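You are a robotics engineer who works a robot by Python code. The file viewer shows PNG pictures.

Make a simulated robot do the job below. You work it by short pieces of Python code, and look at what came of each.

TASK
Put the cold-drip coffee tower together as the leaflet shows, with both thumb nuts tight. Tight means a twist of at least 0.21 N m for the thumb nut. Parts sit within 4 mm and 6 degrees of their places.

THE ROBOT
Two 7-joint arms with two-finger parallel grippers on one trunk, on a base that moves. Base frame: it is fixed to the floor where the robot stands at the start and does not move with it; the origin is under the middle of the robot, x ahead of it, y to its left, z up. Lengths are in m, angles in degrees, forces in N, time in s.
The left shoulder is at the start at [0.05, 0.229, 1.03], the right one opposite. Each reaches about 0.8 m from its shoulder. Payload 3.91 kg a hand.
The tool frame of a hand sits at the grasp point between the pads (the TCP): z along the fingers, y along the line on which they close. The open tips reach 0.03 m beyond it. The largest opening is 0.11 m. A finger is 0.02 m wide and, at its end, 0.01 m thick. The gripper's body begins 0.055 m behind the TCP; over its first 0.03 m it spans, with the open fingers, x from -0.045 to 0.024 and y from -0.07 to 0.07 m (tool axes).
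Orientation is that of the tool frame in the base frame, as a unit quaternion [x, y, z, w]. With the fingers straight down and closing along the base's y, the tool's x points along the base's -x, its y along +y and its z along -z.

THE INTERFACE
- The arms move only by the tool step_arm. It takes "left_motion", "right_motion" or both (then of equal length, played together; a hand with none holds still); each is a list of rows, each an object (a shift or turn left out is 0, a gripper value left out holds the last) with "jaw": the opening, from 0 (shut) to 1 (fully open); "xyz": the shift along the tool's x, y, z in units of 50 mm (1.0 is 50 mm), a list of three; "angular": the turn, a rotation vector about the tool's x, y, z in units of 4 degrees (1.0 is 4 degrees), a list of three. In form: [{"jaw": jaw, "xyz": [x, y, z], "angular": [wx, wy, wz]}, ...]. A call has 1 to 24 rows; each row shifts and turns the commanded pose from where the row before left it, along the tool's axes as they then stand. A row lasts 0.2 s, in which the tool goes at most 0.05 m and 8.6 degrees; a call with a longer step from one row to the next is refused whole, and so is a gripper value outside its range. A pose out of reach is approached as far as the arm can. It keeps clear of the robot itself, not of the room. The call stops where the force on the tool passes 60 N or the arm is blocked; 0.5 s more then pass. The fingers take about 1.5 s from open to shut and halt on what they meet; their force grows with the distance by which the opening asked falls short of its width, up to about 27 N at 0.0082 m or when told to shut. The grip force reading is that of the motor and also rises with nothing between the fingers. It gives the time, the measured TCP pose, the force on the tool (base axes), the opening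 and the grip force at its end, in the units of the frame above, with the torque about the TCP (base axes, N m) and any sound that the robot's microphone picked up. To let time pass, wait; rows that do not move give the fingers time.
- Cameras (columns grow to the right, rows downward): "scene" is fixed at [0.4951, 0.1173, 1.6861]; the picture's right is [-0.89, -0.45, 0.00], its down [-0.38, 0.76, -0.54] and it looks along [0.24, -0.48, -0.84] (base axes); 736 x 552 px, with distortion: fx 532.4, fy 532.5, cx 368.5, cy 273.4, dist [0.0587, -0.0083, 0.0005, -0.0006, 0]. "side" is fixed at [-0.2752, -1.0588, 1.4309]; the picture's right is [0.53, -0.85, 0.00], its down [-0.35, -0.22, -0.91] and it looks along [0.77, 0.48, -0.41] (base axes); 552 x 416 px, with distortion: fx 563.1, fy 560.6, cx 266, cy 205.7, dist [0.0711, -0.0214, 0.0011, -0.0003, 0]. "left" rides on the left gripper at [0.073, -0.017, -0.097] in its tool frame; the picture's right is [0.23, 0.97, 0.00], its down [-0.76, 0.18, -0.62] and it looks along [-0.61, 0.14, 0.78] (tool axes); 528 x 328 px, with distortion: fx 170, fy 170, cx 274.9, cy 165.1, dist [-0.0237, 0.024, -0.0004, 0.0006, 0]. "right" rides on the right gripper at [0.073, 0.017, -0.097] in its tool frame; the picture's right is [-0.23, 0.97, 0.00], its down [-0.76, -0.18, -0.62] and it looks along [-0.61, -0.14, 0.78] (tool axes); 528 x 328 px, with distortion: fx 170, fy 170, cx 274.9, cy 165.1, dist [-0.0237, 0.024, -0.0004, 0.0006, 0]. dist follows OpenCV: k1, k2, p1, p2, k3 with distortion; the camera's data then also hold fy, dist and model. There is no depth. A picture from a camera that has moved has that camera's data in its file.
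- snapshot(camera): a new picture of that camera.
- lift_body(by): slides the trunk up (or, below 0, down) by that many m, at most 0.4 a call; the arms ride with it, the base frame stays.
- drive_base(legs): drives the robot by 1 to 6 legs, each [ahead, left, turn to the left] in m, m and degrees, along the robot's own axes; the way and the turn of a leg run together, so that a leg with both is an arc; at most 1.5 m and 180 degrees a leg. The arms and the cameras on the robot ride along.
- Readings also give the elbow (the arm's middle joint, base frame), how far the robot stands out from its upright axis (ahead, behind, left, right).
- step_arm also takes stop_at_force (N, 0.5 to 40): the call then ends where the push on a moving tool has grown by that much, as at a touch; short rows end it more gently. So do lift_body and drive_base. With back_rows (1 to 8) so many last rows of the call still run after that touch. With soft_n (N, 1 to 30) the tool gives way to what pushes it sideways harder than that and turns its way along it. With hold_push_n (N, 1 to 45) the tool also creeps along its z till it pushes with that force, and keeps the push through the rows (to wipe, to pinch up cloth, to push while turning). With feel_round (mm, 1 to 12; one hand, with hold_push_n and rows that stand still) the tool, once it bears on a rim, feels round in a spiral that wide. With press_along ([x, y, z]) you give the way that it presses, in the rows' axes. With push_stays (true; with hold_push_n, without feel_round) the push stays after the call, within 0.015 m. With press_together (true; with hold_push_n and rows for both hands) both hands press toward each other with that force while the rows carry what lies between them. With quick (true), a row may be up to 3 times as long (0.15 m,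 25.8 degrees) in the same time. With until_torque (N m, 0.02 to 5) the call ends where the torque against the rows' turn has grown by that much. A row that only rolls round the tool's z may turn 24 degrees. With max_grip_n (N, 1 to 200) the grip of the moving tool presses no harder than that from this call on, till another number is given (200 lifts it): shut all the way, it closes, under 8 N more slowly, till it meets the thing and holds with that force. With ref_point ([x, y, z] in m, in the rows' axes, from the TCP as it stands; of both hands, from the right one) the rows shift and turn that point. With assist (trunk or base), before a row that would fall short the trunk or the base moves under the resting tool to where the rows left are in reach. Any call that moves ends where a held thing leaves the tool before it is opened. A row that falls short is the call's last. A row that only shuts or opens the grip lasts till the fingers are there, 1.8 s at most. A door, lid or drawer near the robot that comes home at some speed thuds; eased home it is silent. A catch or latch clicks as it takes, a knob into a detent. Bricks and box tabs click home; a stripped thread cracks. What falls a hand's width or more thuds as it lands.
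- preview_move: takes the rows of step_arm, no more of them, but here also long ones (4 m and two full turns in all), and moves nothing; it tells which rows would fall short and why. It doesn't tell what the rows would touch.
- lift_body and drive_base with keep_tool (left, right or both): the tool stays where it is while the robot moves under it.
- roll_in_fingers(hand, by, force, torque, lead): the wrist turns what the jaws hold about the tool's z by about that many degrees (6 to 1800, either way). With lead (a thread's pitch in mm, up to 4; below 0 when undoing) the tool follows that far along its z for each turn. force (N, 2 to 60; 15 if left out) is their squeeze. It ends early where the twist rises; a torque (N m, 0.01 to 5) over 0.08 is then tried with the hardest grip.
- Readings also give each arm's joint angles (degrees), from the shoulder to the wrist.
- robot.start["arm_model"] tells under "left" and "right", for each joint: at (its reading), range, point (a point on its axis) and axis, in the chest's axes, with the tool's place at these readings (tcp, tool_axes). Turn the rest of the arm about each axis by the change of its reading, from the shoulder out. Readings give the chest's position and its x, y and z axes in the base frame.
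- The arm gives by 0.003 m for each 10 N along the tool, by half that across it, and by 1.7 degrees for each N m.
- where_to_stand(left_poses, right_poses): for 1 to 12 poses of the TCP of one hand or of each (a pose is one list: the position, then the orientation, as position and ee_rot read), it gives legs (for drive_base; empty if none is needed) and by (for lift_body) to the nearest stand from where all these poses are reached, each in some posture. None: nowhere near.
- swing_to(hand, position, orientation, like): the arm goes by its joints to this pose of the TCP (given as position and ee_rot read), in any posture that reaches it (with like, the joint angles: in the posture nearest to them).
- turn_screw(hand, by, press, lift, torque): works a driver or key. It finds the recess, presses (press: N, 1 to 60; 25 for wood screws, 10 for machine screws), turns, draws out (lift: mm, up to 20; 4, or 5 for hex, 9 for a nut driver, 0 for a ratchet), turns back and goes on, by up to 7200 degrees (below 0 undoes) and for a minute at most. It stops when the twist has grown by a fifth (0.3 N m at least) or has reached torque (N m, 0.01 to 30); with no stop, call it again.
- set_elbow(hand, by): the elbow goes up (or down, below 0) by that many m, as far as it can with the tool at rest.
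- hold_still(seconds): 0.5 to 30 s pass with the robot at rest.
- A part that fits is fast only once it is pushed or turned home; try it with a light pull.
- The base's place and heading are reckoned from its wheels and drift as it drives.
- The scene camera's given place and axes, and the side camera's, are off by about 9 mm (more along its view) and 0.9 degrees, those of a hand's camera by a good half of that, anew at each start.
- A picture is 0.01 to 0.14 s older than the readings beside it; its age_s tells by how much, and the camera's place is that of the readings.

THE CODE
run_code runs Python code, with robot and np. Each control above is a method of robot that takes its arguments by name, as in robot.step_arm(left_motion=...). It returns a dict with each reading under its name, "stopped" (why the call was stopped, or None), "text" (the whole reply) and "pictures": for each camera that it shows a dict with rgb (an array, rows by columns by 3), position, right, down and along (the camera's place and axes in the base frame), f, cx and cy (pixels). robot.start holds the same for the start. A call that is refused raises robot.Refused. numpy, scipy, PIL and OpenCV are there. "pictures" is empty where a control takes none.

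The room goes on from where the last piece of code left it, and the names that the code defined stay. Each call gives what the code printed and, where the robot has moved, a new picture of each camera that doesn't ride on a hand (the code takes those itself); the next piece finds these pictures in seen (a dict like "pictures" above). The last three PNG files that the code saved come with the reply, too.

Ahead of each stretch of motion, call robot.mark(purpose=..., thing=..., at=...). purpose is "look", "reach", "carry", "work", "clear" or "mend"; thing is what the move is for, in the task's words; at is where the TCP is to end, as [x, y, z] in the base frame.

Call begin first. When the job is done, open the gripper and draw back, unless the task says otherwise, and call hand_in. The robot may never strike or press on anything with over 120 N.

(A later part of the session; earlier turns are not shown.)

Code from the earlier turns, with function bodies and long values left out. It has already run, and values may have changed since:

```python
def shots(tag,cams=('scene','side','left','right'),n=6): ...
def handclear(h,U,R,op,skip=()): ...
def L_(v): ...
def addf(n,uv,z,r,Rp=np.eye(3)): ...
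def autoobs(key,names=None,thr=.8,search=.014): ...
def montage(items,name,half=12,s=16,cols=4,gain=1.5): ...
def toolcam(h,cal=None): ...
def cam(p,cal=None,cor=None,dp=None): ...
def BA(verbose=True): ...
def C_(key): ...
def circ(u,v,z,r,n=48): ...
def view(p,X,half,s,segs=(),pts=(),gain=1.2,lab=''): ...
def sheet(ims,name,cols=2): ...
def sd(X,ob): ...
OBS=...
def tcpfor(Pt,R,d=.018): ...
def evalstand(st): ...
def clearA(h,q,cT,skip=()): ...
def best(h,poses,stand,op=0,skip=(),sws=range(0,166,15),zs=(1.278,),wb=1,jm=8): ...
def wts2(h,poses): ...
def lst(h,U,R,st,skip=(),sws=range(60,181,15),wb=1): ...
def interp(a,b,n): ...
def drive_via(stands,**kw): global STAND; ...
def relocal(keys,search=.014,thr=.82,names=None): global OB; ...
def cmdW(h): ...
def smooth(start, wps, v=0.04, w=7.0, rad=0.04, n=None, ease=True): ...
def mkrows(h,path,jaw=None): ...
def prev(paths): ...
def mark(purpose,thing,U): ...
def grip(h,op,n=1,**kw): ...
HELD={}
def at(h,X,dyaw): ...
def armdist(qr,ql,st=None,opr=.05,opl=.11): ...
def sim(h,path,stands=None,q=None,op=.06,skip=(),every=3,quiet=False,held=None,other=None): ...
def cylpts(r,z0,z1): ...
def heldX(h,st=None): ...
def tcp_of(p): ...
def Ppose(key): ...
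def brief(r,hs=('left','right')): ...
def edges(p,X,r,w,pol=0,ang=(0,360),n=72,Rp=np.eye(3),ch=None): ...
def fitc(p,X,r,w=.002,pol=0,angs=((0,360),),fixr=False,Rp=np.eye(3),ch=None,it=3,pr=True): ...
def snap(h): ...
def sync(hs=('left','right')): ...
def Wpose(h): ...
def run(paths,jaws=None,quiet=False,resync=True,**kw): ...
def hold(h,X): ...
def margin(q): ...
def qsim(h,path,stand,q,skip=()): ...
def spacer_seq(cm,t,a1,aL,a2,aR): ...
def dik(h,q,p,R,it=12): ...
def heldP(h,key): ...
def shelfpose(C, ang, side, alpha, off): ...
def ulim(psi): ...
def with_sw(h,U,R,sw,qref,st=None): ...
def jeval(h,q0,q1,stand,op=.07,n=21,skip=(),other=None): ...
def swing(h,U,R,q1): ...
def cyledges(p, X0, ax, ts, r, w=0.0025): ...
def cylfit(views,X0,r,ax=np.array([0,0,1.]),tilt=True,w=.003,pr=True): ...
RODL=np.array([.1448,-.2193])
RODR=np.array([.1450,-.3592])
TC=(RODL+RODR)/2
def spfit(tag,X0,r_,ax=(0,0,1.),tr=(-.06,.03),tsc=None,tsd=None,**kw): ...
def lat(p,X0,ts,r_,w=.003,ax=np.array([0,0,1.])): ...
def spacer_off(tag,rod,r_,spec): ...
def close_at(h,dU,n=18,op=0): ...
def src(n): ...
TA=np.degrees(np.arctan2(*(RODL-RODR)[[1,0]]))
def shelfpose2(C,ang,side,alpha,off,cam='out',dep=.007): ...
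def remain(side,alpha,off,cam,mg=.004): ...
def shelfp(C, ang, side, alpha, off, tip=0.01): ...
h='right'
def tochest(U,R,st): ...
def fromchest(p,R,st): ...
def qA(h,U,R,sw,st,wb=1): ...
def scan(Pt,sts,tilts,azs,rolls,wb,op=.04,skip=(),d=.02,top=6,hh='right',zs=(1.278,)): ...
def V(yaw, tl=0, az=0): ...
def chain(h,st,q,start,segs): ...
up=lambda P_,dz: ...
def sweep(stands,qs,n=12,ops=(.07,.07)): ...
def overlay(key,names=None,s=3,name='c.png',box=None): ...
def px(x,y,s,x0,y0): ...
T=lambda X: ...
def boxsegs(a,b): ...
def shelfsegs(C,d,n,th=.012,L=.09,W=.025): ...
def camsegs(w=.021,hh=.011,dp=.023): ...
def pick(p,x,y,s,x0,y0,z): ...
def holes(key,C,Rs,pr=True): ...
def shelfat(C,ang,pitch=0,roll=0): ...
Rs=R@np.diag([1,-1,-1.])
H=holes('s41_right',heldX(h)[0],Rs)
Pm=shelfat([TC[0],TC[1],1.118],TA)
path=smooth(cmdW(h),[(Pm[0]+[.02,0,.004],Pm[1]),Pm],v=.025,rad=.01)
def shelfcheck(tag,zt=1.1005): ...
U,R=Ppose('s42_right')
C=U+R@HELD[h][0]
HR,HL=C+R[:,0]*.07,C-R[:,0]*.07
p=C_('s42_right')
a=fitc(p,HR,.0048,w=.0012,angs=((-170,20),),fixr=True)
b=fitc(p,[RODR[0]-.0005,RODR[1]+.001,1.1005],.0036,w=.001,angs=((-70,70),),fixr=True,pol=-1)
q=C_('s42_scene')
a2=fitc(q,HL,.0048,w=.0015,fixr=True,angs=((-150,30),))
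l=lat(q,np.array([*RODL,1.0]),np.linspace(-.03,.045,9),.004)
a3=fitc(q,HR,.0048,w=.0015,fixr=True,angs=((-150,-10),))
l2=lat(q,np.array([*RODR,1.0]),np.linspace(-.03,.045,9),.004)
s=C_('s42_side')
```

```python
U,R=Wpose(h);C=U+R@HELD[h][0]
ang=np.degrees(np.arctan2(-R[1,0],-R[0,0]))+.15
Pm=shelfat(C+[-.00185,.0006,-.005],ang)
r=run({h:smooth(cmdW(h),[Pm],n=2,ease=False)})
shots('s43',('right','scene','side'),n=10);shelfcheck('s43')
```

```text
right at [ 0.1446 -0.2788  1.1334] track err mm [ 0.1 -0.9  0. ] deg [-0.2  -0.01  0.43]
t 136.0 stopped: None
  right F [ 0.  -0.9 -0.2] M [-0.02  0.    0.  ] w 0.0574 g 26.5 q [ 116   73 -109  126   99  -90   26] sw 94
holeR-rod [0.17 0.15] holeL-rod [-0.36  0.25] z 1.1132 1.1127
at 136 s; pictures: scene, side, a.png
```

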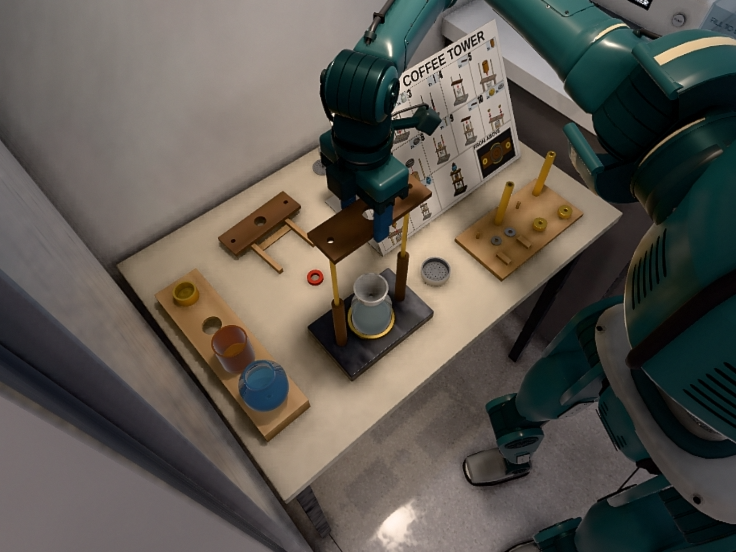

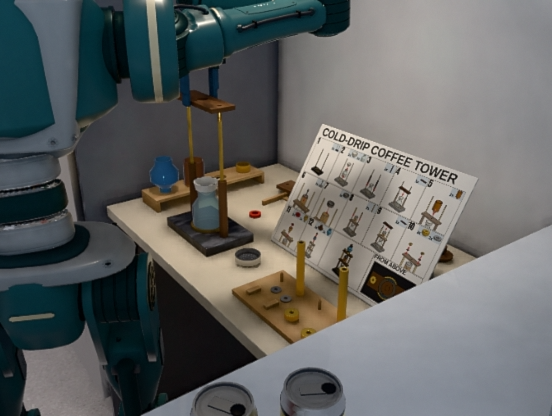

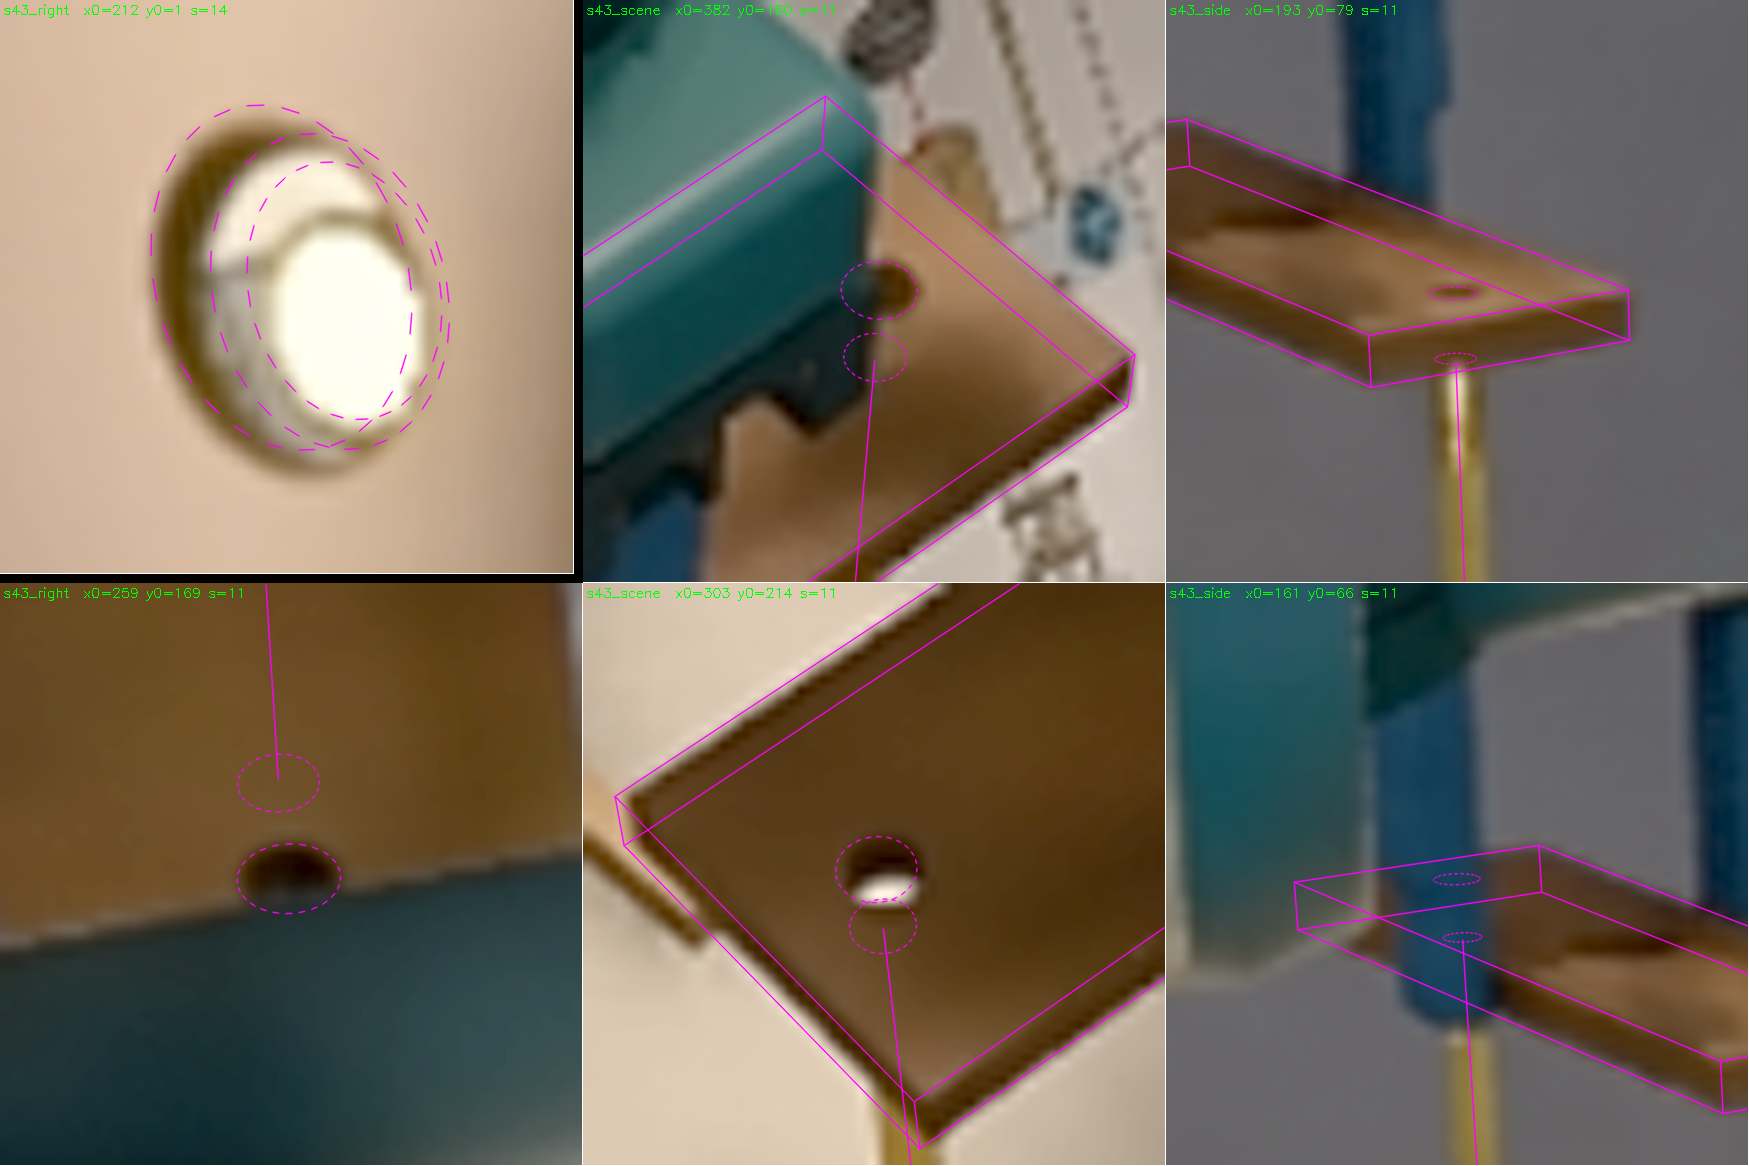

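```python
p_,R_=cmdW(h)
path=[(p_+[0,.0004,-.004*i],R_) for i in range(1,11)]
r=run({h:path},stop_at_force=3)
shots('s44',('right','scene','side'),n=8);shelfcheck('s44')
```

```text
right at [ 0.1441 -0.2793  1.0928] track err mm [-0.6 -0.9 -0.6] deg [ 0.13 -0.04 -0.19]
t 138.4 stopped: None
  right F [-0.2 -0.5 -0.2] M [ 0.04 -0.02 -0.01] w 0.0574 g 26.8 q [ 110   74 -111  127   93  -85   26] sw 96
holeR-rod [-0.68 -0.35] holeL-rod [-0.73 -0.25] z 1.0724 1.0723
at 138 s; pictures: scene, side, a.png
```

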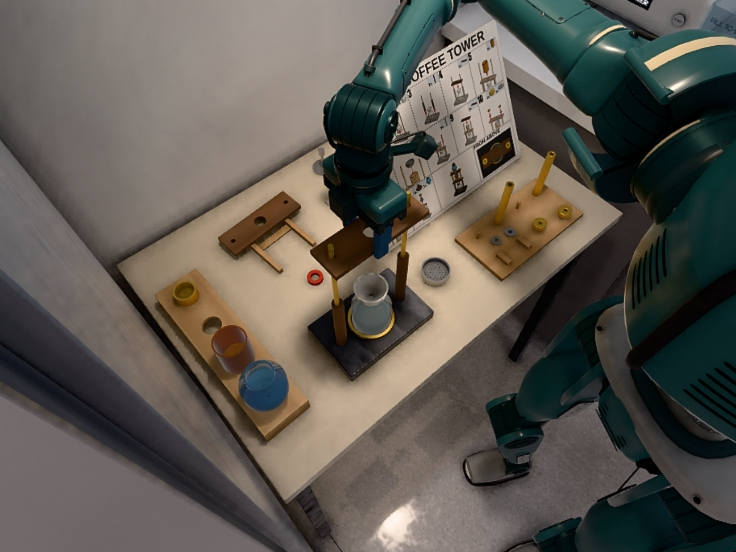

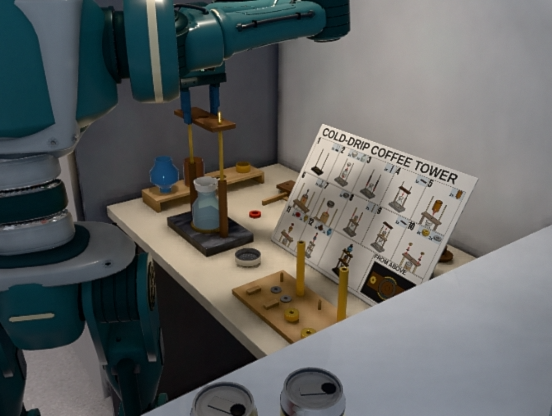

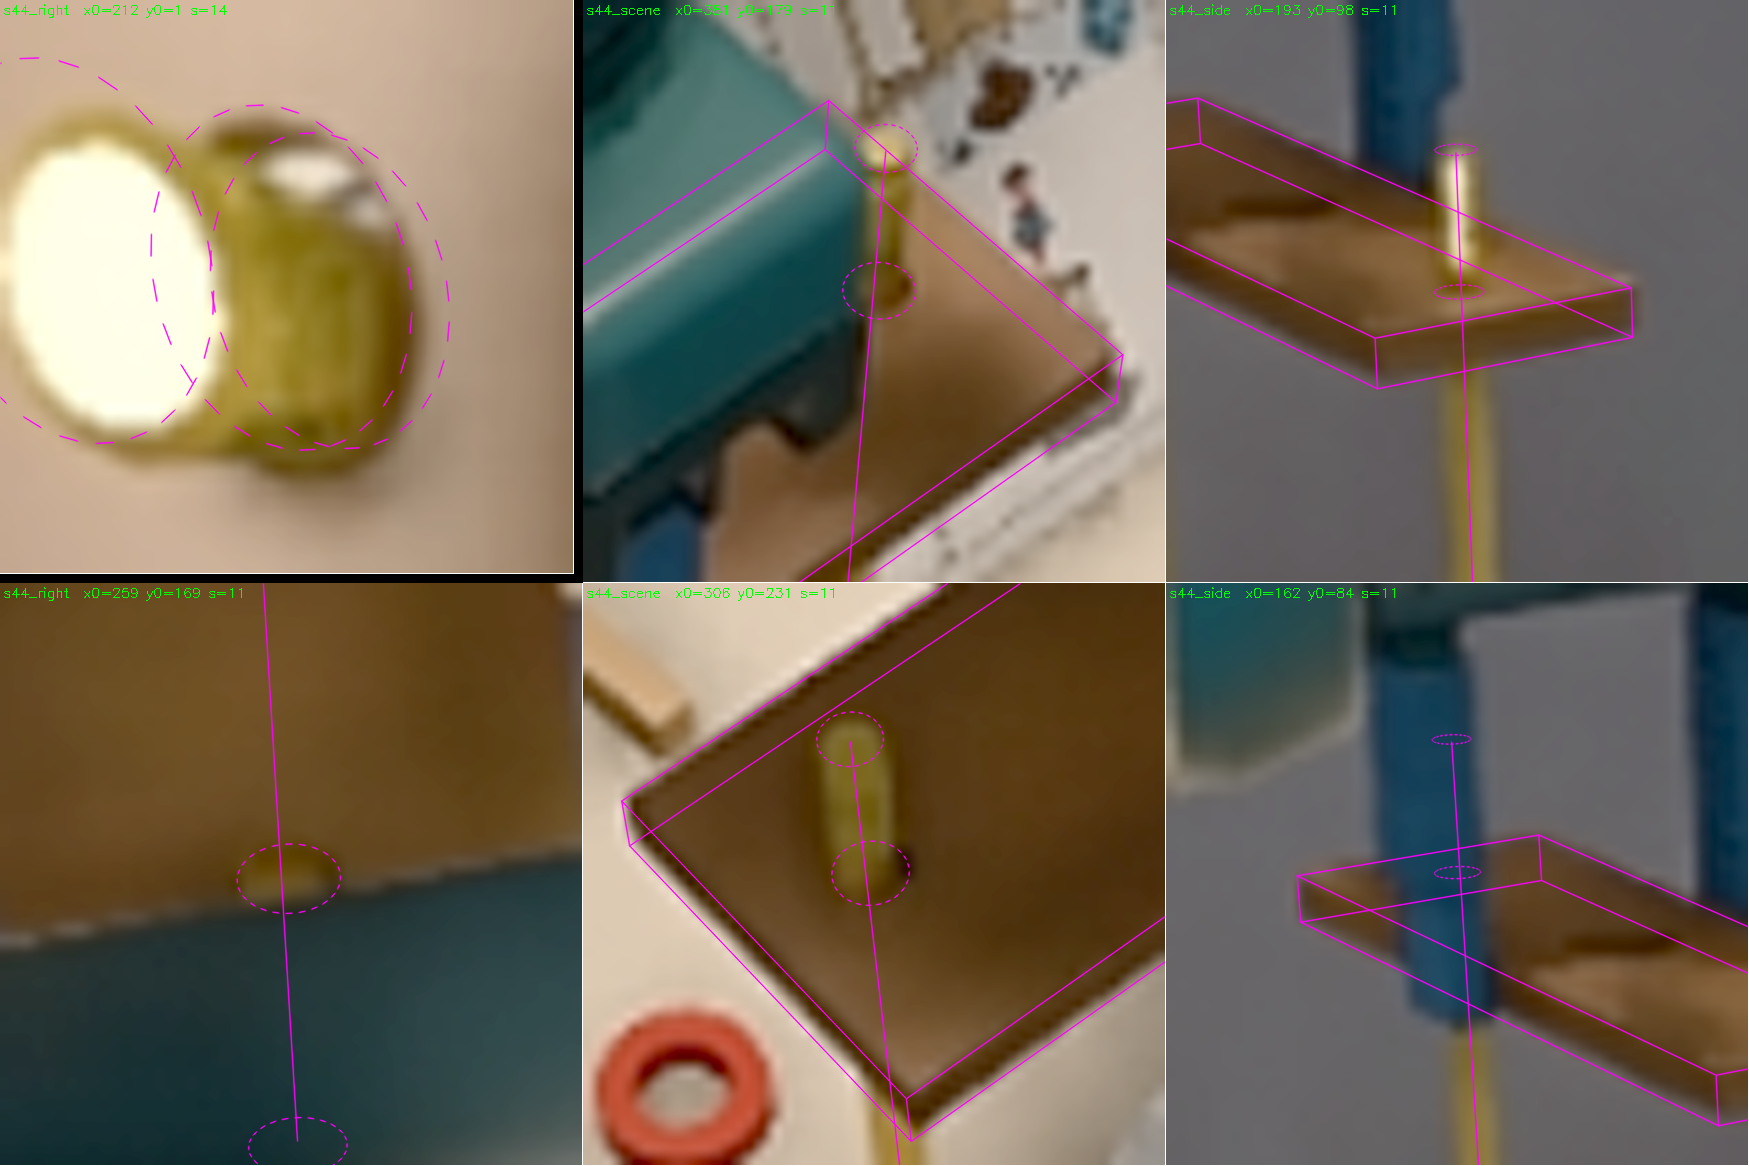

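```python
U,R=Wpose(h);C=U+R@HELD[h][0];ang=np.degrees(np.arctan2(-R[1,0],-R[0,0]))
Cm=np.array([C[0]+.0003,C[1]+.0006,1.003])
Pm=shelfat(Cm,ang,roll=2.5);print(Pm[1][:,2],Pm[1].T@(np.array([*RODR,1.1])-Pm[0]))
r=run({h:smooth(cmdW(h),[Pm],v=.012)})
shots('s45',('right','scene','side'),n=8)
def camgap(tag):
    U,R=Ppose(tag+'_right');print('rodR top in tool',(R.T@(np.array([*RODR,1.1005])-U)).round(4),'rodL',(R.T@(np.array([*RODL,1.1005])-U)).round(4),'shelf z',(U+R@HELD[h][0]).round(4))
    sheet([view(C_(tag+'_'+c),[*RODR,1.09],60,6,[s@R.T+U for s in camsegs(.012,.012,.021)],[np.array([*RODR,1.1])],gain=1.8) for c in('scene','side')],'a.png')
camgap('s45')
```

```text
[ 0.0436  0.0001 -0.999 ] [ 0.0804 -0.0047 -0.0764]
right at [ 0.1439 -0.2771  1.0244] track err mm [0.4 1.7 0.9] deg [ 0.03  0.21 -0.01]
t 140.4 stopped: None
  right F [ 1.1  0.3 -1.5] M [ 0.03 -0.02 -0.01] w 0.0574 g 27.6 q [ 104   71 -119  126   82  -76   30] sw 102
rodR top in tool [ 0.0821 -0.004  -0.076 ] rodL [-0.0578 -0.004  -0.076 ] shelf z [ 0.1448 -0.2873  1.0039]
at 140 s; pictures: scene, side, a.png
```

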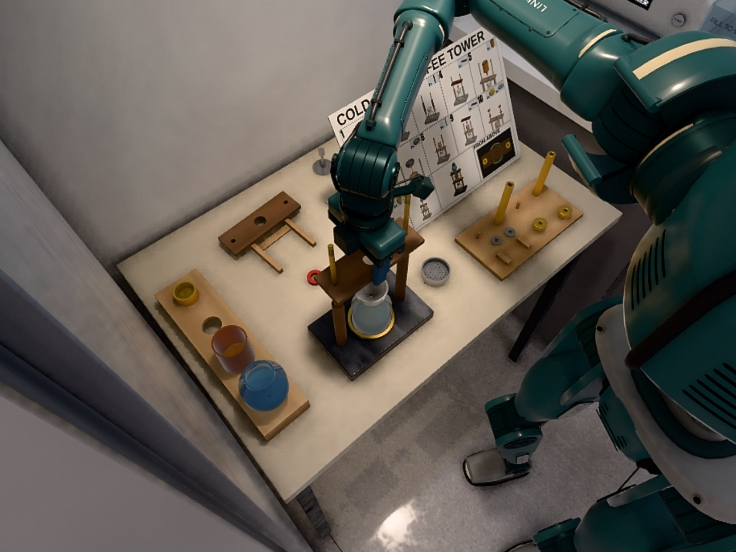

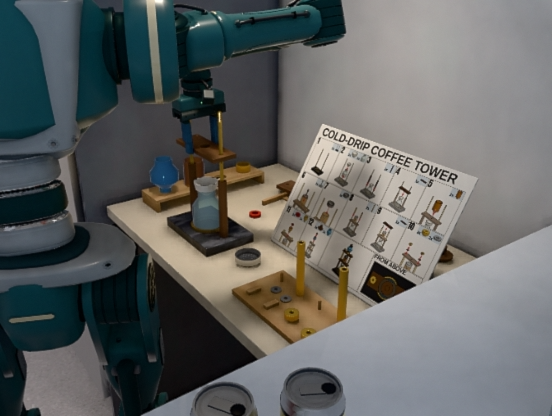

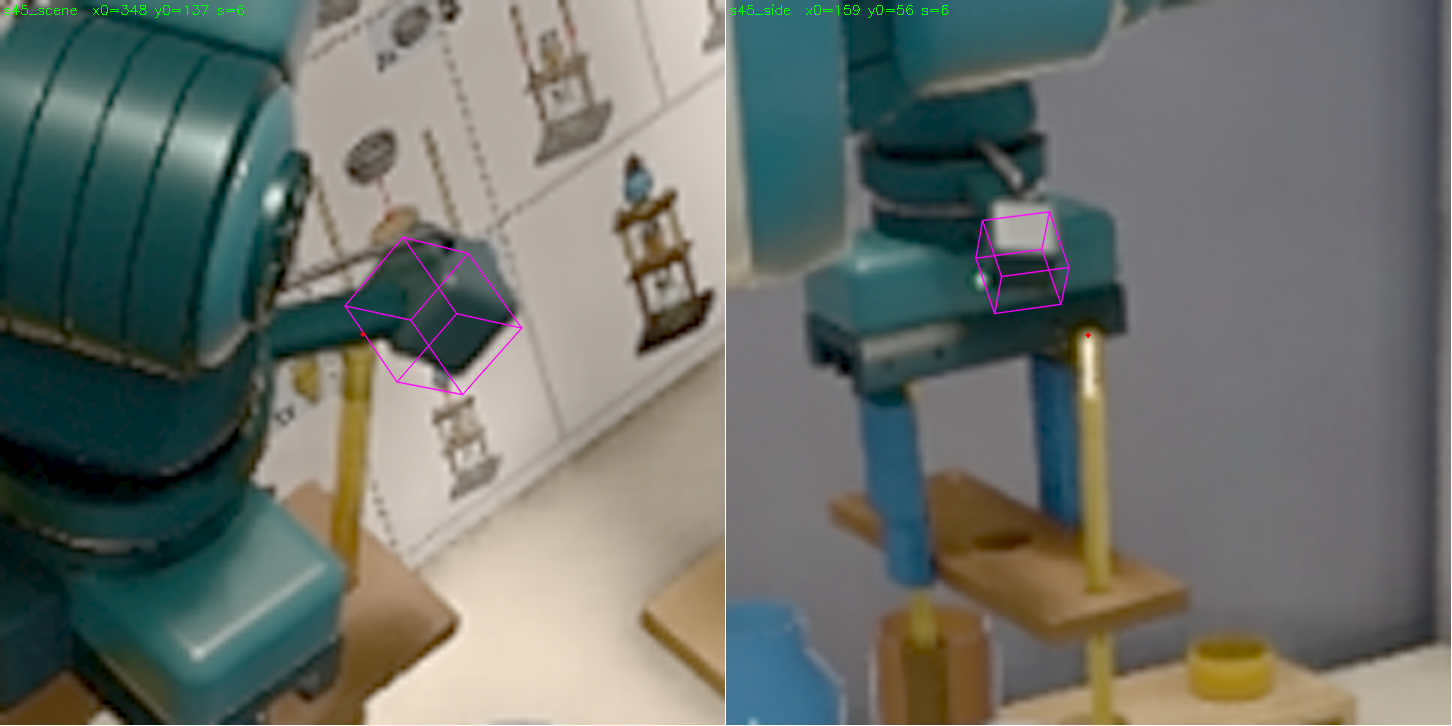

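```python
p_,R_=cmdW(h)
path=[(p_+[0,-.001*min(1,i/3),-.005*i],R_) for i in range(1,13)]
r=run({h:path},stop_at_force=4)
shots('s46',('right','scene','side'),n=8);camgap('s46')
```

```text
right at [ 0.1445 -0.2775  0.974 ] track err mm [0.6 0.6 9.6] deg [-0.06 -0.01 -0.13]
t 143.4 stopped: stopped in row 12 (right hand): the force on the tool changed by as much as was asked; the commanded pose now lies on the row's line, as far along as the tool got
  right F [0.3 0.3 0.3] M [-0.01 -0.    0.  ] w 0.0574 g 27.1 q [  96   68 -121  123   75  -69   32] sw 106
  > stopped in row 12 (right hand): the force on the tool changed by as much as was asked; the commanded pose now lies on the row's line, as far along as the tool got
rodR top in tool [ 0.0818 -0.0056 -0.1263] rodL [-0.0581 -0.0053 -0.1264] shelf z [ 0.1454 -0.2877  0.9535]
at 143 s; pictures: scene, side, a.png
```

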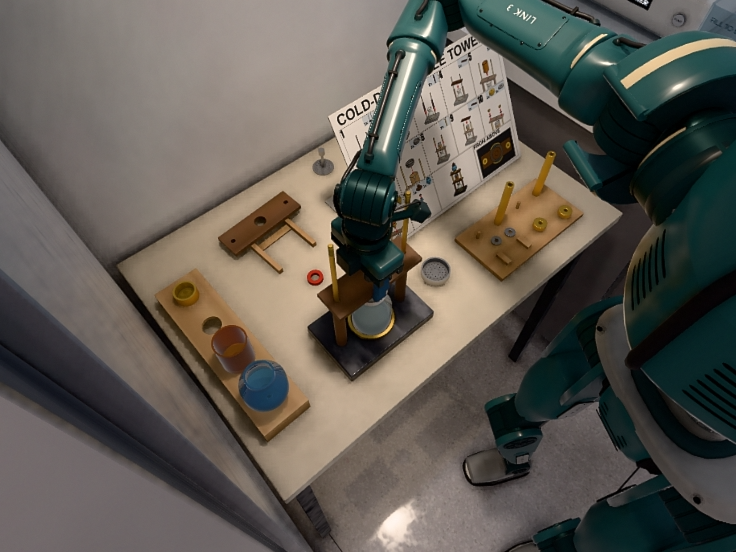

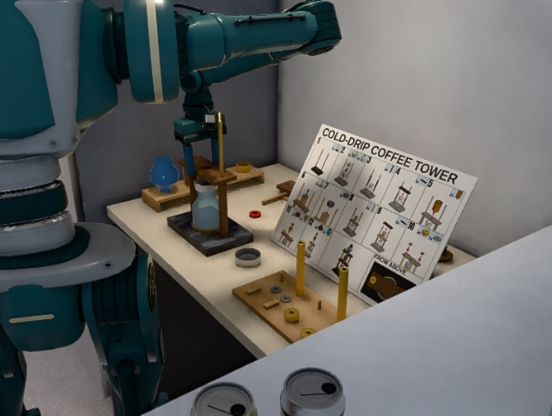

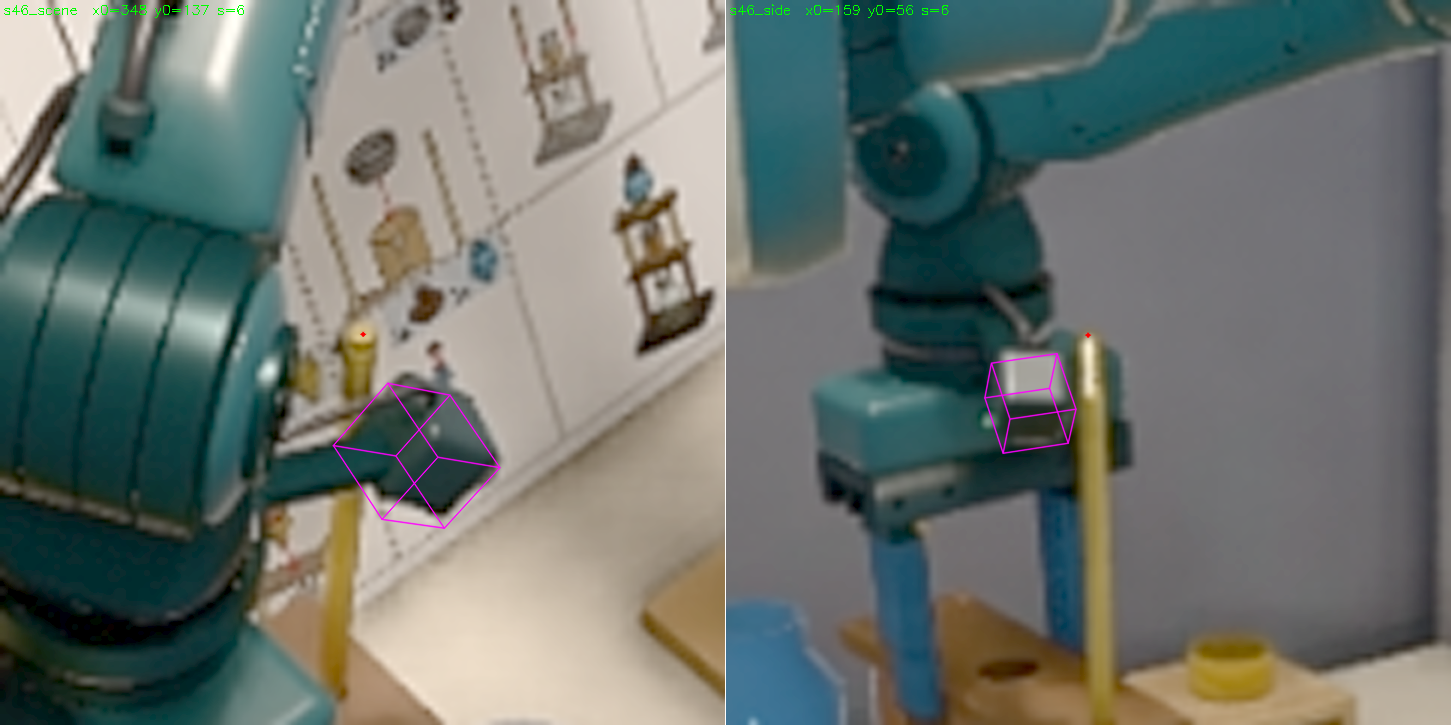

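```python
OBS['shT']=('b',(TC[0]-.029,TC[1]-.087,.942),(TC[0]+.029,TC[1]+.087,.9525))
AM=np.array([.2296,-.0618,.8855]);Ra=V(-138)
p_,R_=cmdW(h);Pa=(AM+[0,0,.075],Ra)
path=smooth((p_,R_),[(p_+[0,0,.10],R_),(p_+[.07,.03,.17],V(-105)),(AM+[0,-.04,.19],Ra),Pa],v=.04,rad=.04)
sim(h,path,op=.072,every=2,skip=('shT',))
print(handclear(h,AM+[0,0,.005],Ra,.072,('amber',)))
```

```text
1 [ 0.145 -0.277  1.031] [ 104   71 -117  126   83  -77   30] sw 101 err 0.0 (0.043, 'rodL') (0.009, 'rodL')  0.338
   3 [ 0.167 -0.268  1.096] [ 112   73 -112  122   93  -86   28] sw 96 err 0.0 (0.221, 'leaflet') (0.033, 'rodL')  0.338
   5 [ 0.213 -0.24   1.137] [ 115   70 -110  109   99  -91   29] sw 95 err 0.0 (0.219, 'fridge') (0.023, 'rodL')  0.338
   7 [ 0.221 -0.185  1.115] [ 110   60 -111   98   99  -85   39] sw 100 err 0.0 (0.165, 'fridge') (0.053, 'rodL')  0.338
   9 [ 0.227 -0.129  1.088] [ 105   49 -112   84  101  -81   49] sw 104 err 0.0 (0.11, 'fridge') (0.074, 'rodL')  0.338
   11 [ 0.23  -0.087  1.033] [  97   41 -112   72  101  -75   51] sw 108 err 0.0 (0.069, 'fridge') (0.053, 'fridge')  0.338
   13 [ 0.23  -0.066  0.973] [  89   34 -113   61  101  -70   48] sw 110 err 0.0 (0.049, 'fridge') (0.032, 'fridge')  0.338
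   14 [ 0.23  -0.062  0.96 ] [  87   33 -112   59  101  -69   47] sw 110 err 0.0 (0.044, 'fridge') (0.028, 'fridge')  0.338
  worst arm (0.021, 'rodL') hand (0.001, 'rodR') held (9, '') arms 0.338 err 0.0 end [  87   33 -112   59  101  -69   47] sw 110
[(0.019, 'blue'), (0.028, 'fridge'), (0.044, 'rack')]
at 143 s; pictures: none, as the robot has not moved
```

```python
mark('clear','shelf (first)',p_+[0,0,.12])
grip(h,.072)
shots('s47',('right','scene','side'),n=6)
mark('reach','amber brew chamber',AM+[0,0,.008])
p_,R_=cmdW(h)
path=smooth((p_,R_),[(p_+[0,0,.105],R_),(p_+[.07,.03,.175],V(-105)),(AM+[0,-.04,.19],Ra),Pa],v=.04,rad=.04)
r=run({h:path},{h:.074})
shots('s48',('right','scene','side'),n=8)
p=C_('s48_right')
sheet([view(p,AM,110,4,[circ(*AM,.028),circ(*AM[:2],.82,.028)],gain=1.3),view(C_('s48_side'),[*TC,.93],70,6,[circ(*TC,.9525,.0124)],gain=1.3)],'a.png')
```

```text
t 144.0 stopped: None
  right F [-0.1  0.1 -0.6] M [ 0.01 -0.03  0.02] w 0.0723 g 0.1 q [  96   68 -121  123   75  -69   32] sw 105
right at [ 0.2262 -0.0633  0.9587] track err mm [-3.4 -1.5 -1.8] deg [-0.08 -0.37  0.34]
t 147.4 stopped: None
  right F [-0.3  0.7 -1.1] M [ 0.   -0.01 -0.01] w 0.0743 g 0.0 q [  87   33 -111   60   99  -69   48] sw 109
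at 147 s; pictures: scene, side, a.png
```

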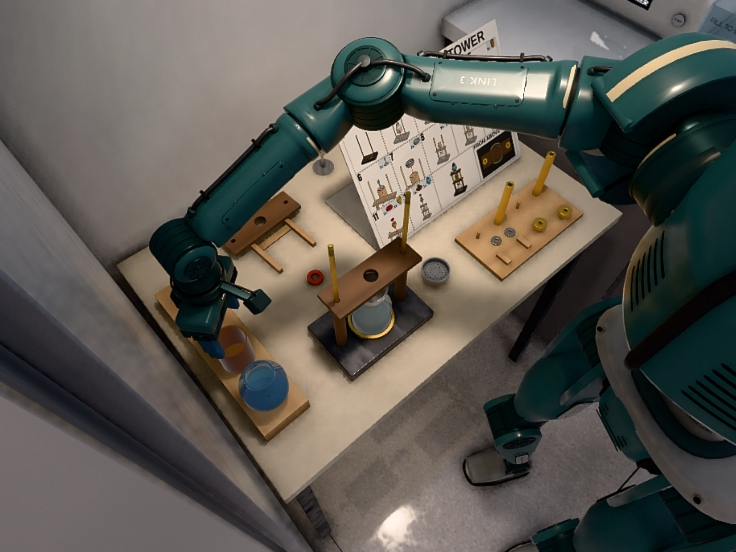

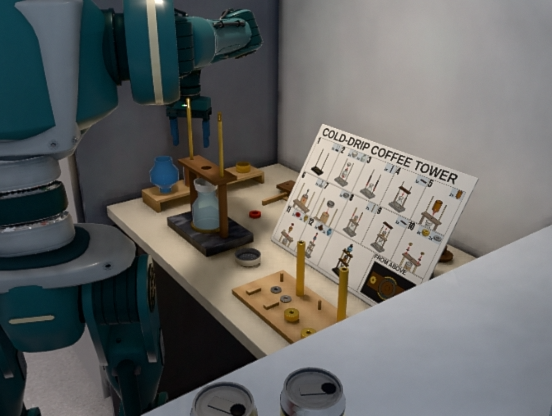

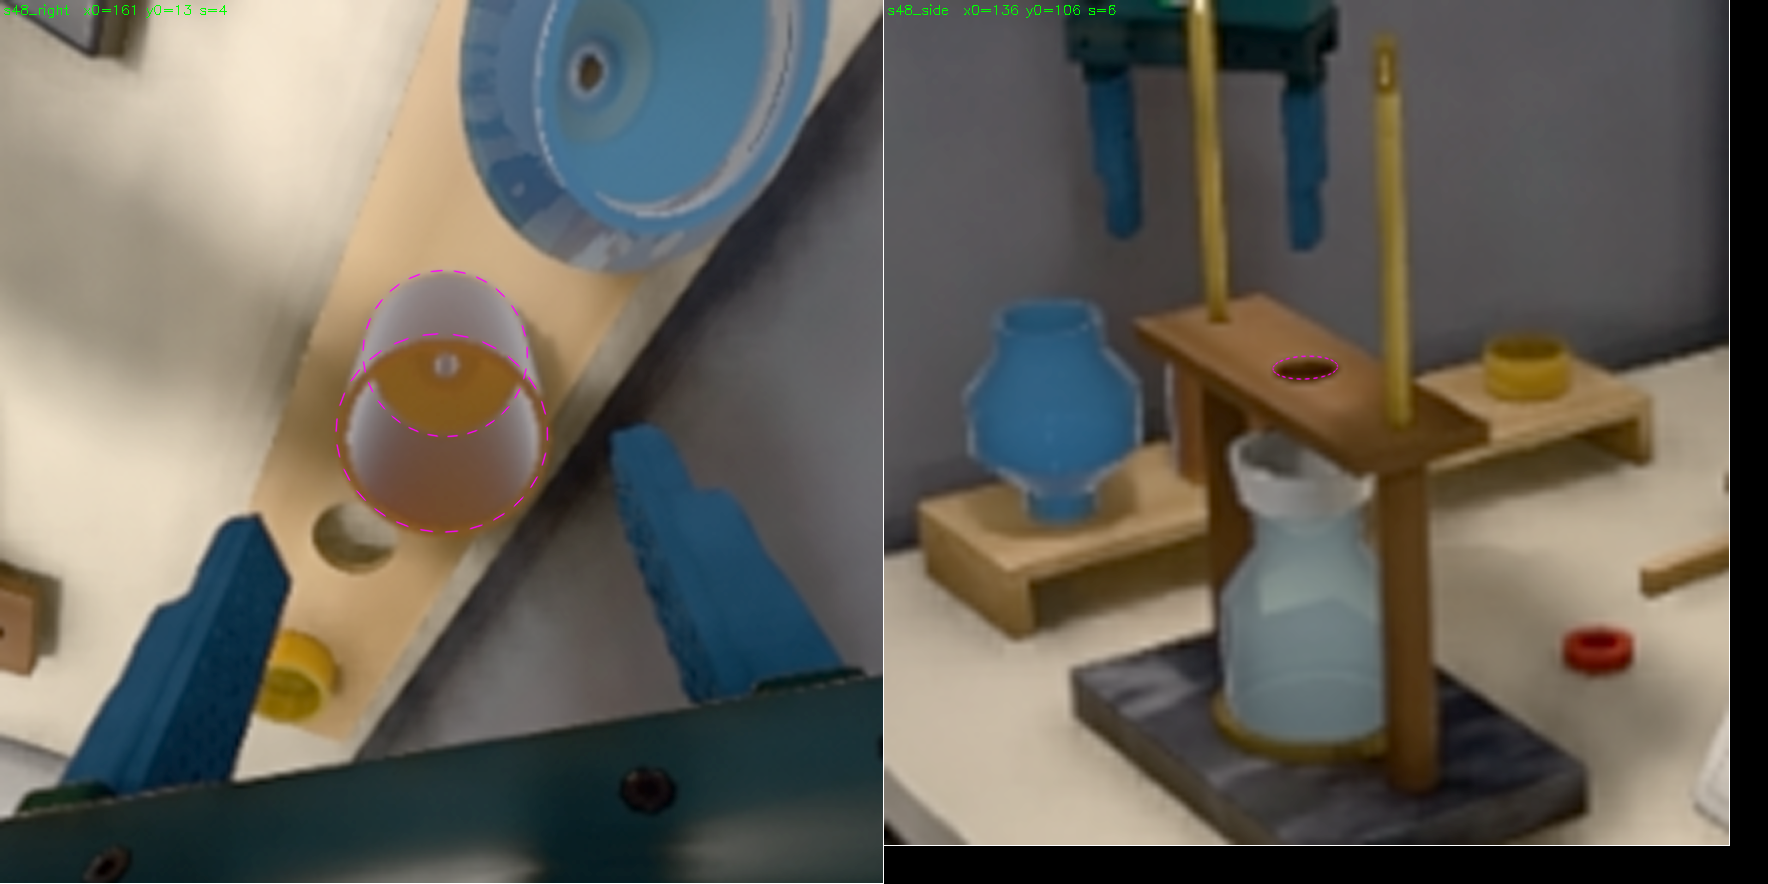

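```python
a=fitc(p,AM,.028,w=.0015,ch=(0,0,1));b=fitc(p,AM,.0275,w=.002,angs=((-230,-40),))
Pa=(np.array([a[0][0],a[0][1],.8905]),Ra)
r=run({h:smooth(cmdW(h),[up(Pa,.03),Pa],v=.02,rad=.015)})
shots('s49',('right',),n=6);p=C_('s49_right');U,R=Wpose(h)
a=fitc(p,a[0],.028,w=.0015,ch=(0,0,1));print(R.T@(a[0]-U))
sheet([view(p,AM,110,4,[circ(*a[0],a[1]),circ(*a[0][:2],.82,.028)],gain=1.3)],'a.png',1)
```

```text
fit s48 right [ 0.2307 -0.0607  0.8855] r 0.0283 mad mm 0.19 72
   fit s48 right [ 0.2272 -0.0628  0.8855] r 0.0245 mad mm 0.41 38
right at [ 0.2317 -0.0602  0.8913] track err mm [1.  0.6 0.8] deg [ 0.11  0.16 -0.22]
t 148.9 stopped: None
  right F [-0.2  0.5  0. ] M [-0.01 -0.01  0.02] w 0.0743 g 0.0 q [  78   28 -111   48  100  -63   42] sw 110
   fit s49 right [ 0.2302 -0.0604  0.8855] r 0.028 mad mm 0.11 72
[0.0013 0.0008 0.0058]
at 149 s; pictures: scene, side, a.png
```

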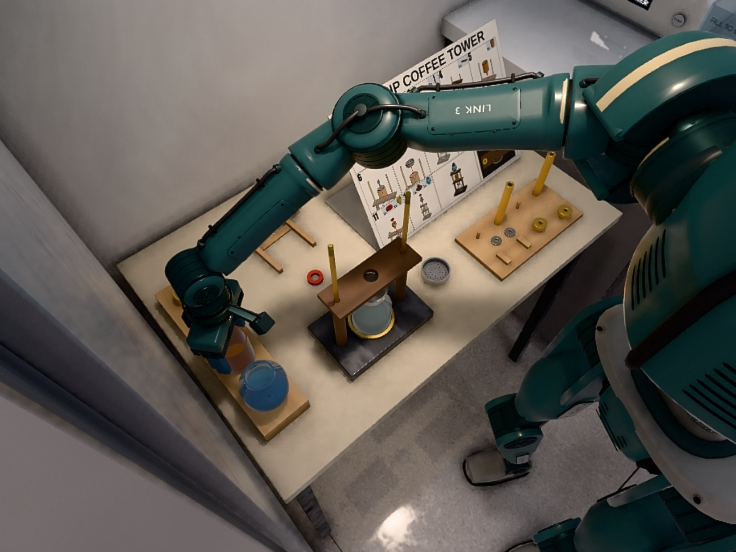

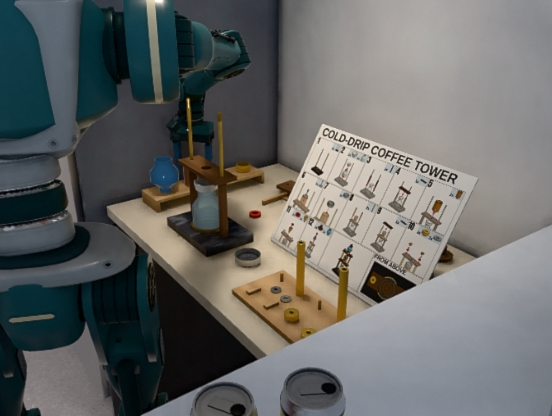

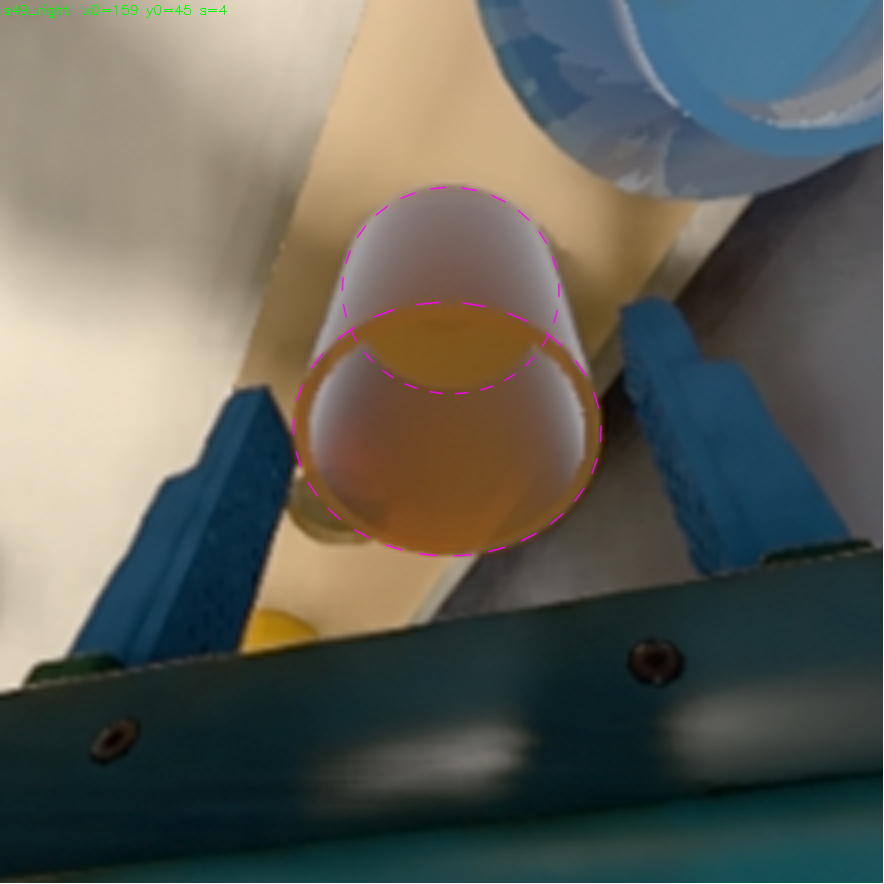

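```python
close_at(h,np.zeros(3),n=12)
shots('s50',('right',),n=6);p=C_('s50_right');U,R=Wpose(h)
a=fitc(p,a[0],.028,w=.0015,ch=(0,0,1));hold(h,a[0])
AMP=np.vstack([cylpts(.028,-.068,0),cylpts(.012,-.105,-.068)])
Pm=at(h,[*TC,1.072],0);p_,R_=cmdW(h)
path=smooth((p_,R_),[(p_+[0,0,.075],R_),at(h,[.235,-.20,1.07],0),at(h,[.205,-.275,1.078],0),Pm],v=.04,rad=.035)
sim(h,path,op=.056,held=AMP,skip=('amber','rack'),every=2)
```

```text
t 150.5 stopped: None
  right F [-0.2 -0.4  0. ] M [ 0.03 -0.03  0.02] w 0.0569 g 10.9 q [  78   28 -111   48  100  -63   42] sw 111
   fit s50 right [ 0.2306 -0.0601  0.8855] r 0.0282 mad mm 0.28 72
held [0.0008 0.0006 0.006 ]
   1 [ 0.232 -0.061  0.948] [  85   32 -111   56  100  -68   46] sw 109 err 0.0 (0.043, 'fridge') (0.027, 'blue') (0.024, 'blue') 0.338
   3 [ 0.233 -0.105  1.002] [  93   43 -112   75   98  -72   52] sw 108 err 0.0 (0.087, 'fridge') (0.042, 'rodL') (0.039, 'blue') 0.338
   5 [ 0.235 -0.162  1.047] [ 101   55 -113   90   96  -76   56] sw 104 err 0.0 (0.089, 'rodL') (0.032, 'rodL') (0.049, 'shT') 0.338
   7 [ 0.226 -0.225  1.079] [ 107   67 -113  105   95  -81   59] sw 100 err 0.0 (0.095, 'rodL') (0.045, 'rodL') (0.042, 'shT') 0.338
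   9 [ 0.185 -0.28   1.082] [ 110   77 -114  121   92  -84   66] sw 96 err 0.0 (0.214, 'leaflet') (0.025, 'rodL') (0.018, 'shT') 0.338
   11 [ 0.146 -0.289  1.078] [ 110   76 -114  128   91  -83   74] sw 96 err 0.0 (0.088, 'rodR') (0.032, 'rodL') (0.015, 'shT') 0.338
  worst arm (0.042, 'fridge') hand (0.018, 'rodL') held (0.015, 'shT') arms 0.338 err 0.0 end [ 110   76 -114  128   91  -83   74] sw 96
at 151 s; pictures: scene, side
```

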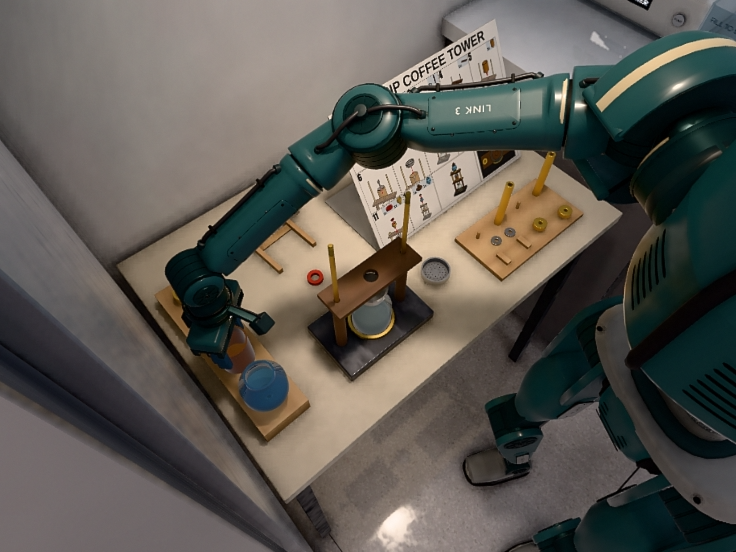

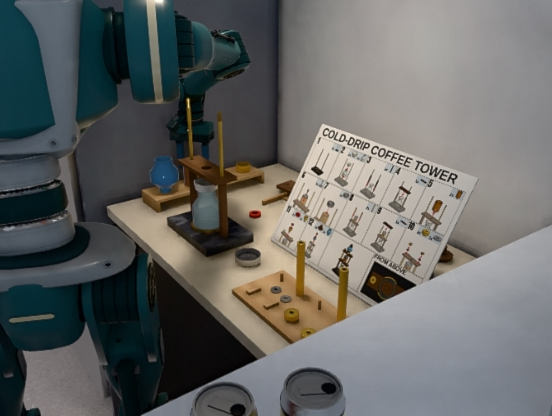

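```python
path=smooth((p_,R_),[(p_+[0,0,.085],R_),at(h,[.25,-.17,1.08],0),at(h,[.215,-.278,1.082],0),Pm],v=.04,rad=.035)
sim(h,path,op=.056,held=AMP,skip=('amber','rack'),quiet=True)
mark('carry','amber brew chamber into the shelf',at(h,[*TC,1.02],0)[0])
r=run({h:path});OBS.pop('amber')
shots('s51',('right','scene','side'),n=8);X,Rr=heldX(h);print(X,Rr[:,2])
sg=[circ(*X,.028),circ(*X[:2],X[2]-.068,.028),circ(*X[:2],X[2]-.09,.012),circ(*TC,.9525,.0124)]
sheet([view(C_('s51_right'),X-[0,0,.04],75,6,sg,gain=1.3),view(C_('s51_side'),[*TC,1.0],45,10,sg,gain=1.3),view(C_('s51_scene'),[*TC,1.0],45,10,sg,gain=1.3)],'a.png',2)
```

```text
worst arm (0.042, 'fridge') hand (0.023, 'blue') held (0.015, 'shT') arms 0.338 err 0.0 end [ 110   76 -114  128   91  -83   74] sw 96
right at [ 0.1461 -0.2893  1.0766] track err mm [ 0.1 -0.2 -1.4] deg [ 0.11  0.   -0.14]
t 153.3 stopped: None
  right F [-0.6  0.8 -1.6] M [-0.01 -0.02  0.04] w 0.0569 g 11.3 q [ 108   76 -112  128   90  -84   74] sw 96
[ 0.145  -0.2894  1.0706] [ 0.     -0.0019  1.    ]
at 153 s; pictures: scene, side, a.png
```

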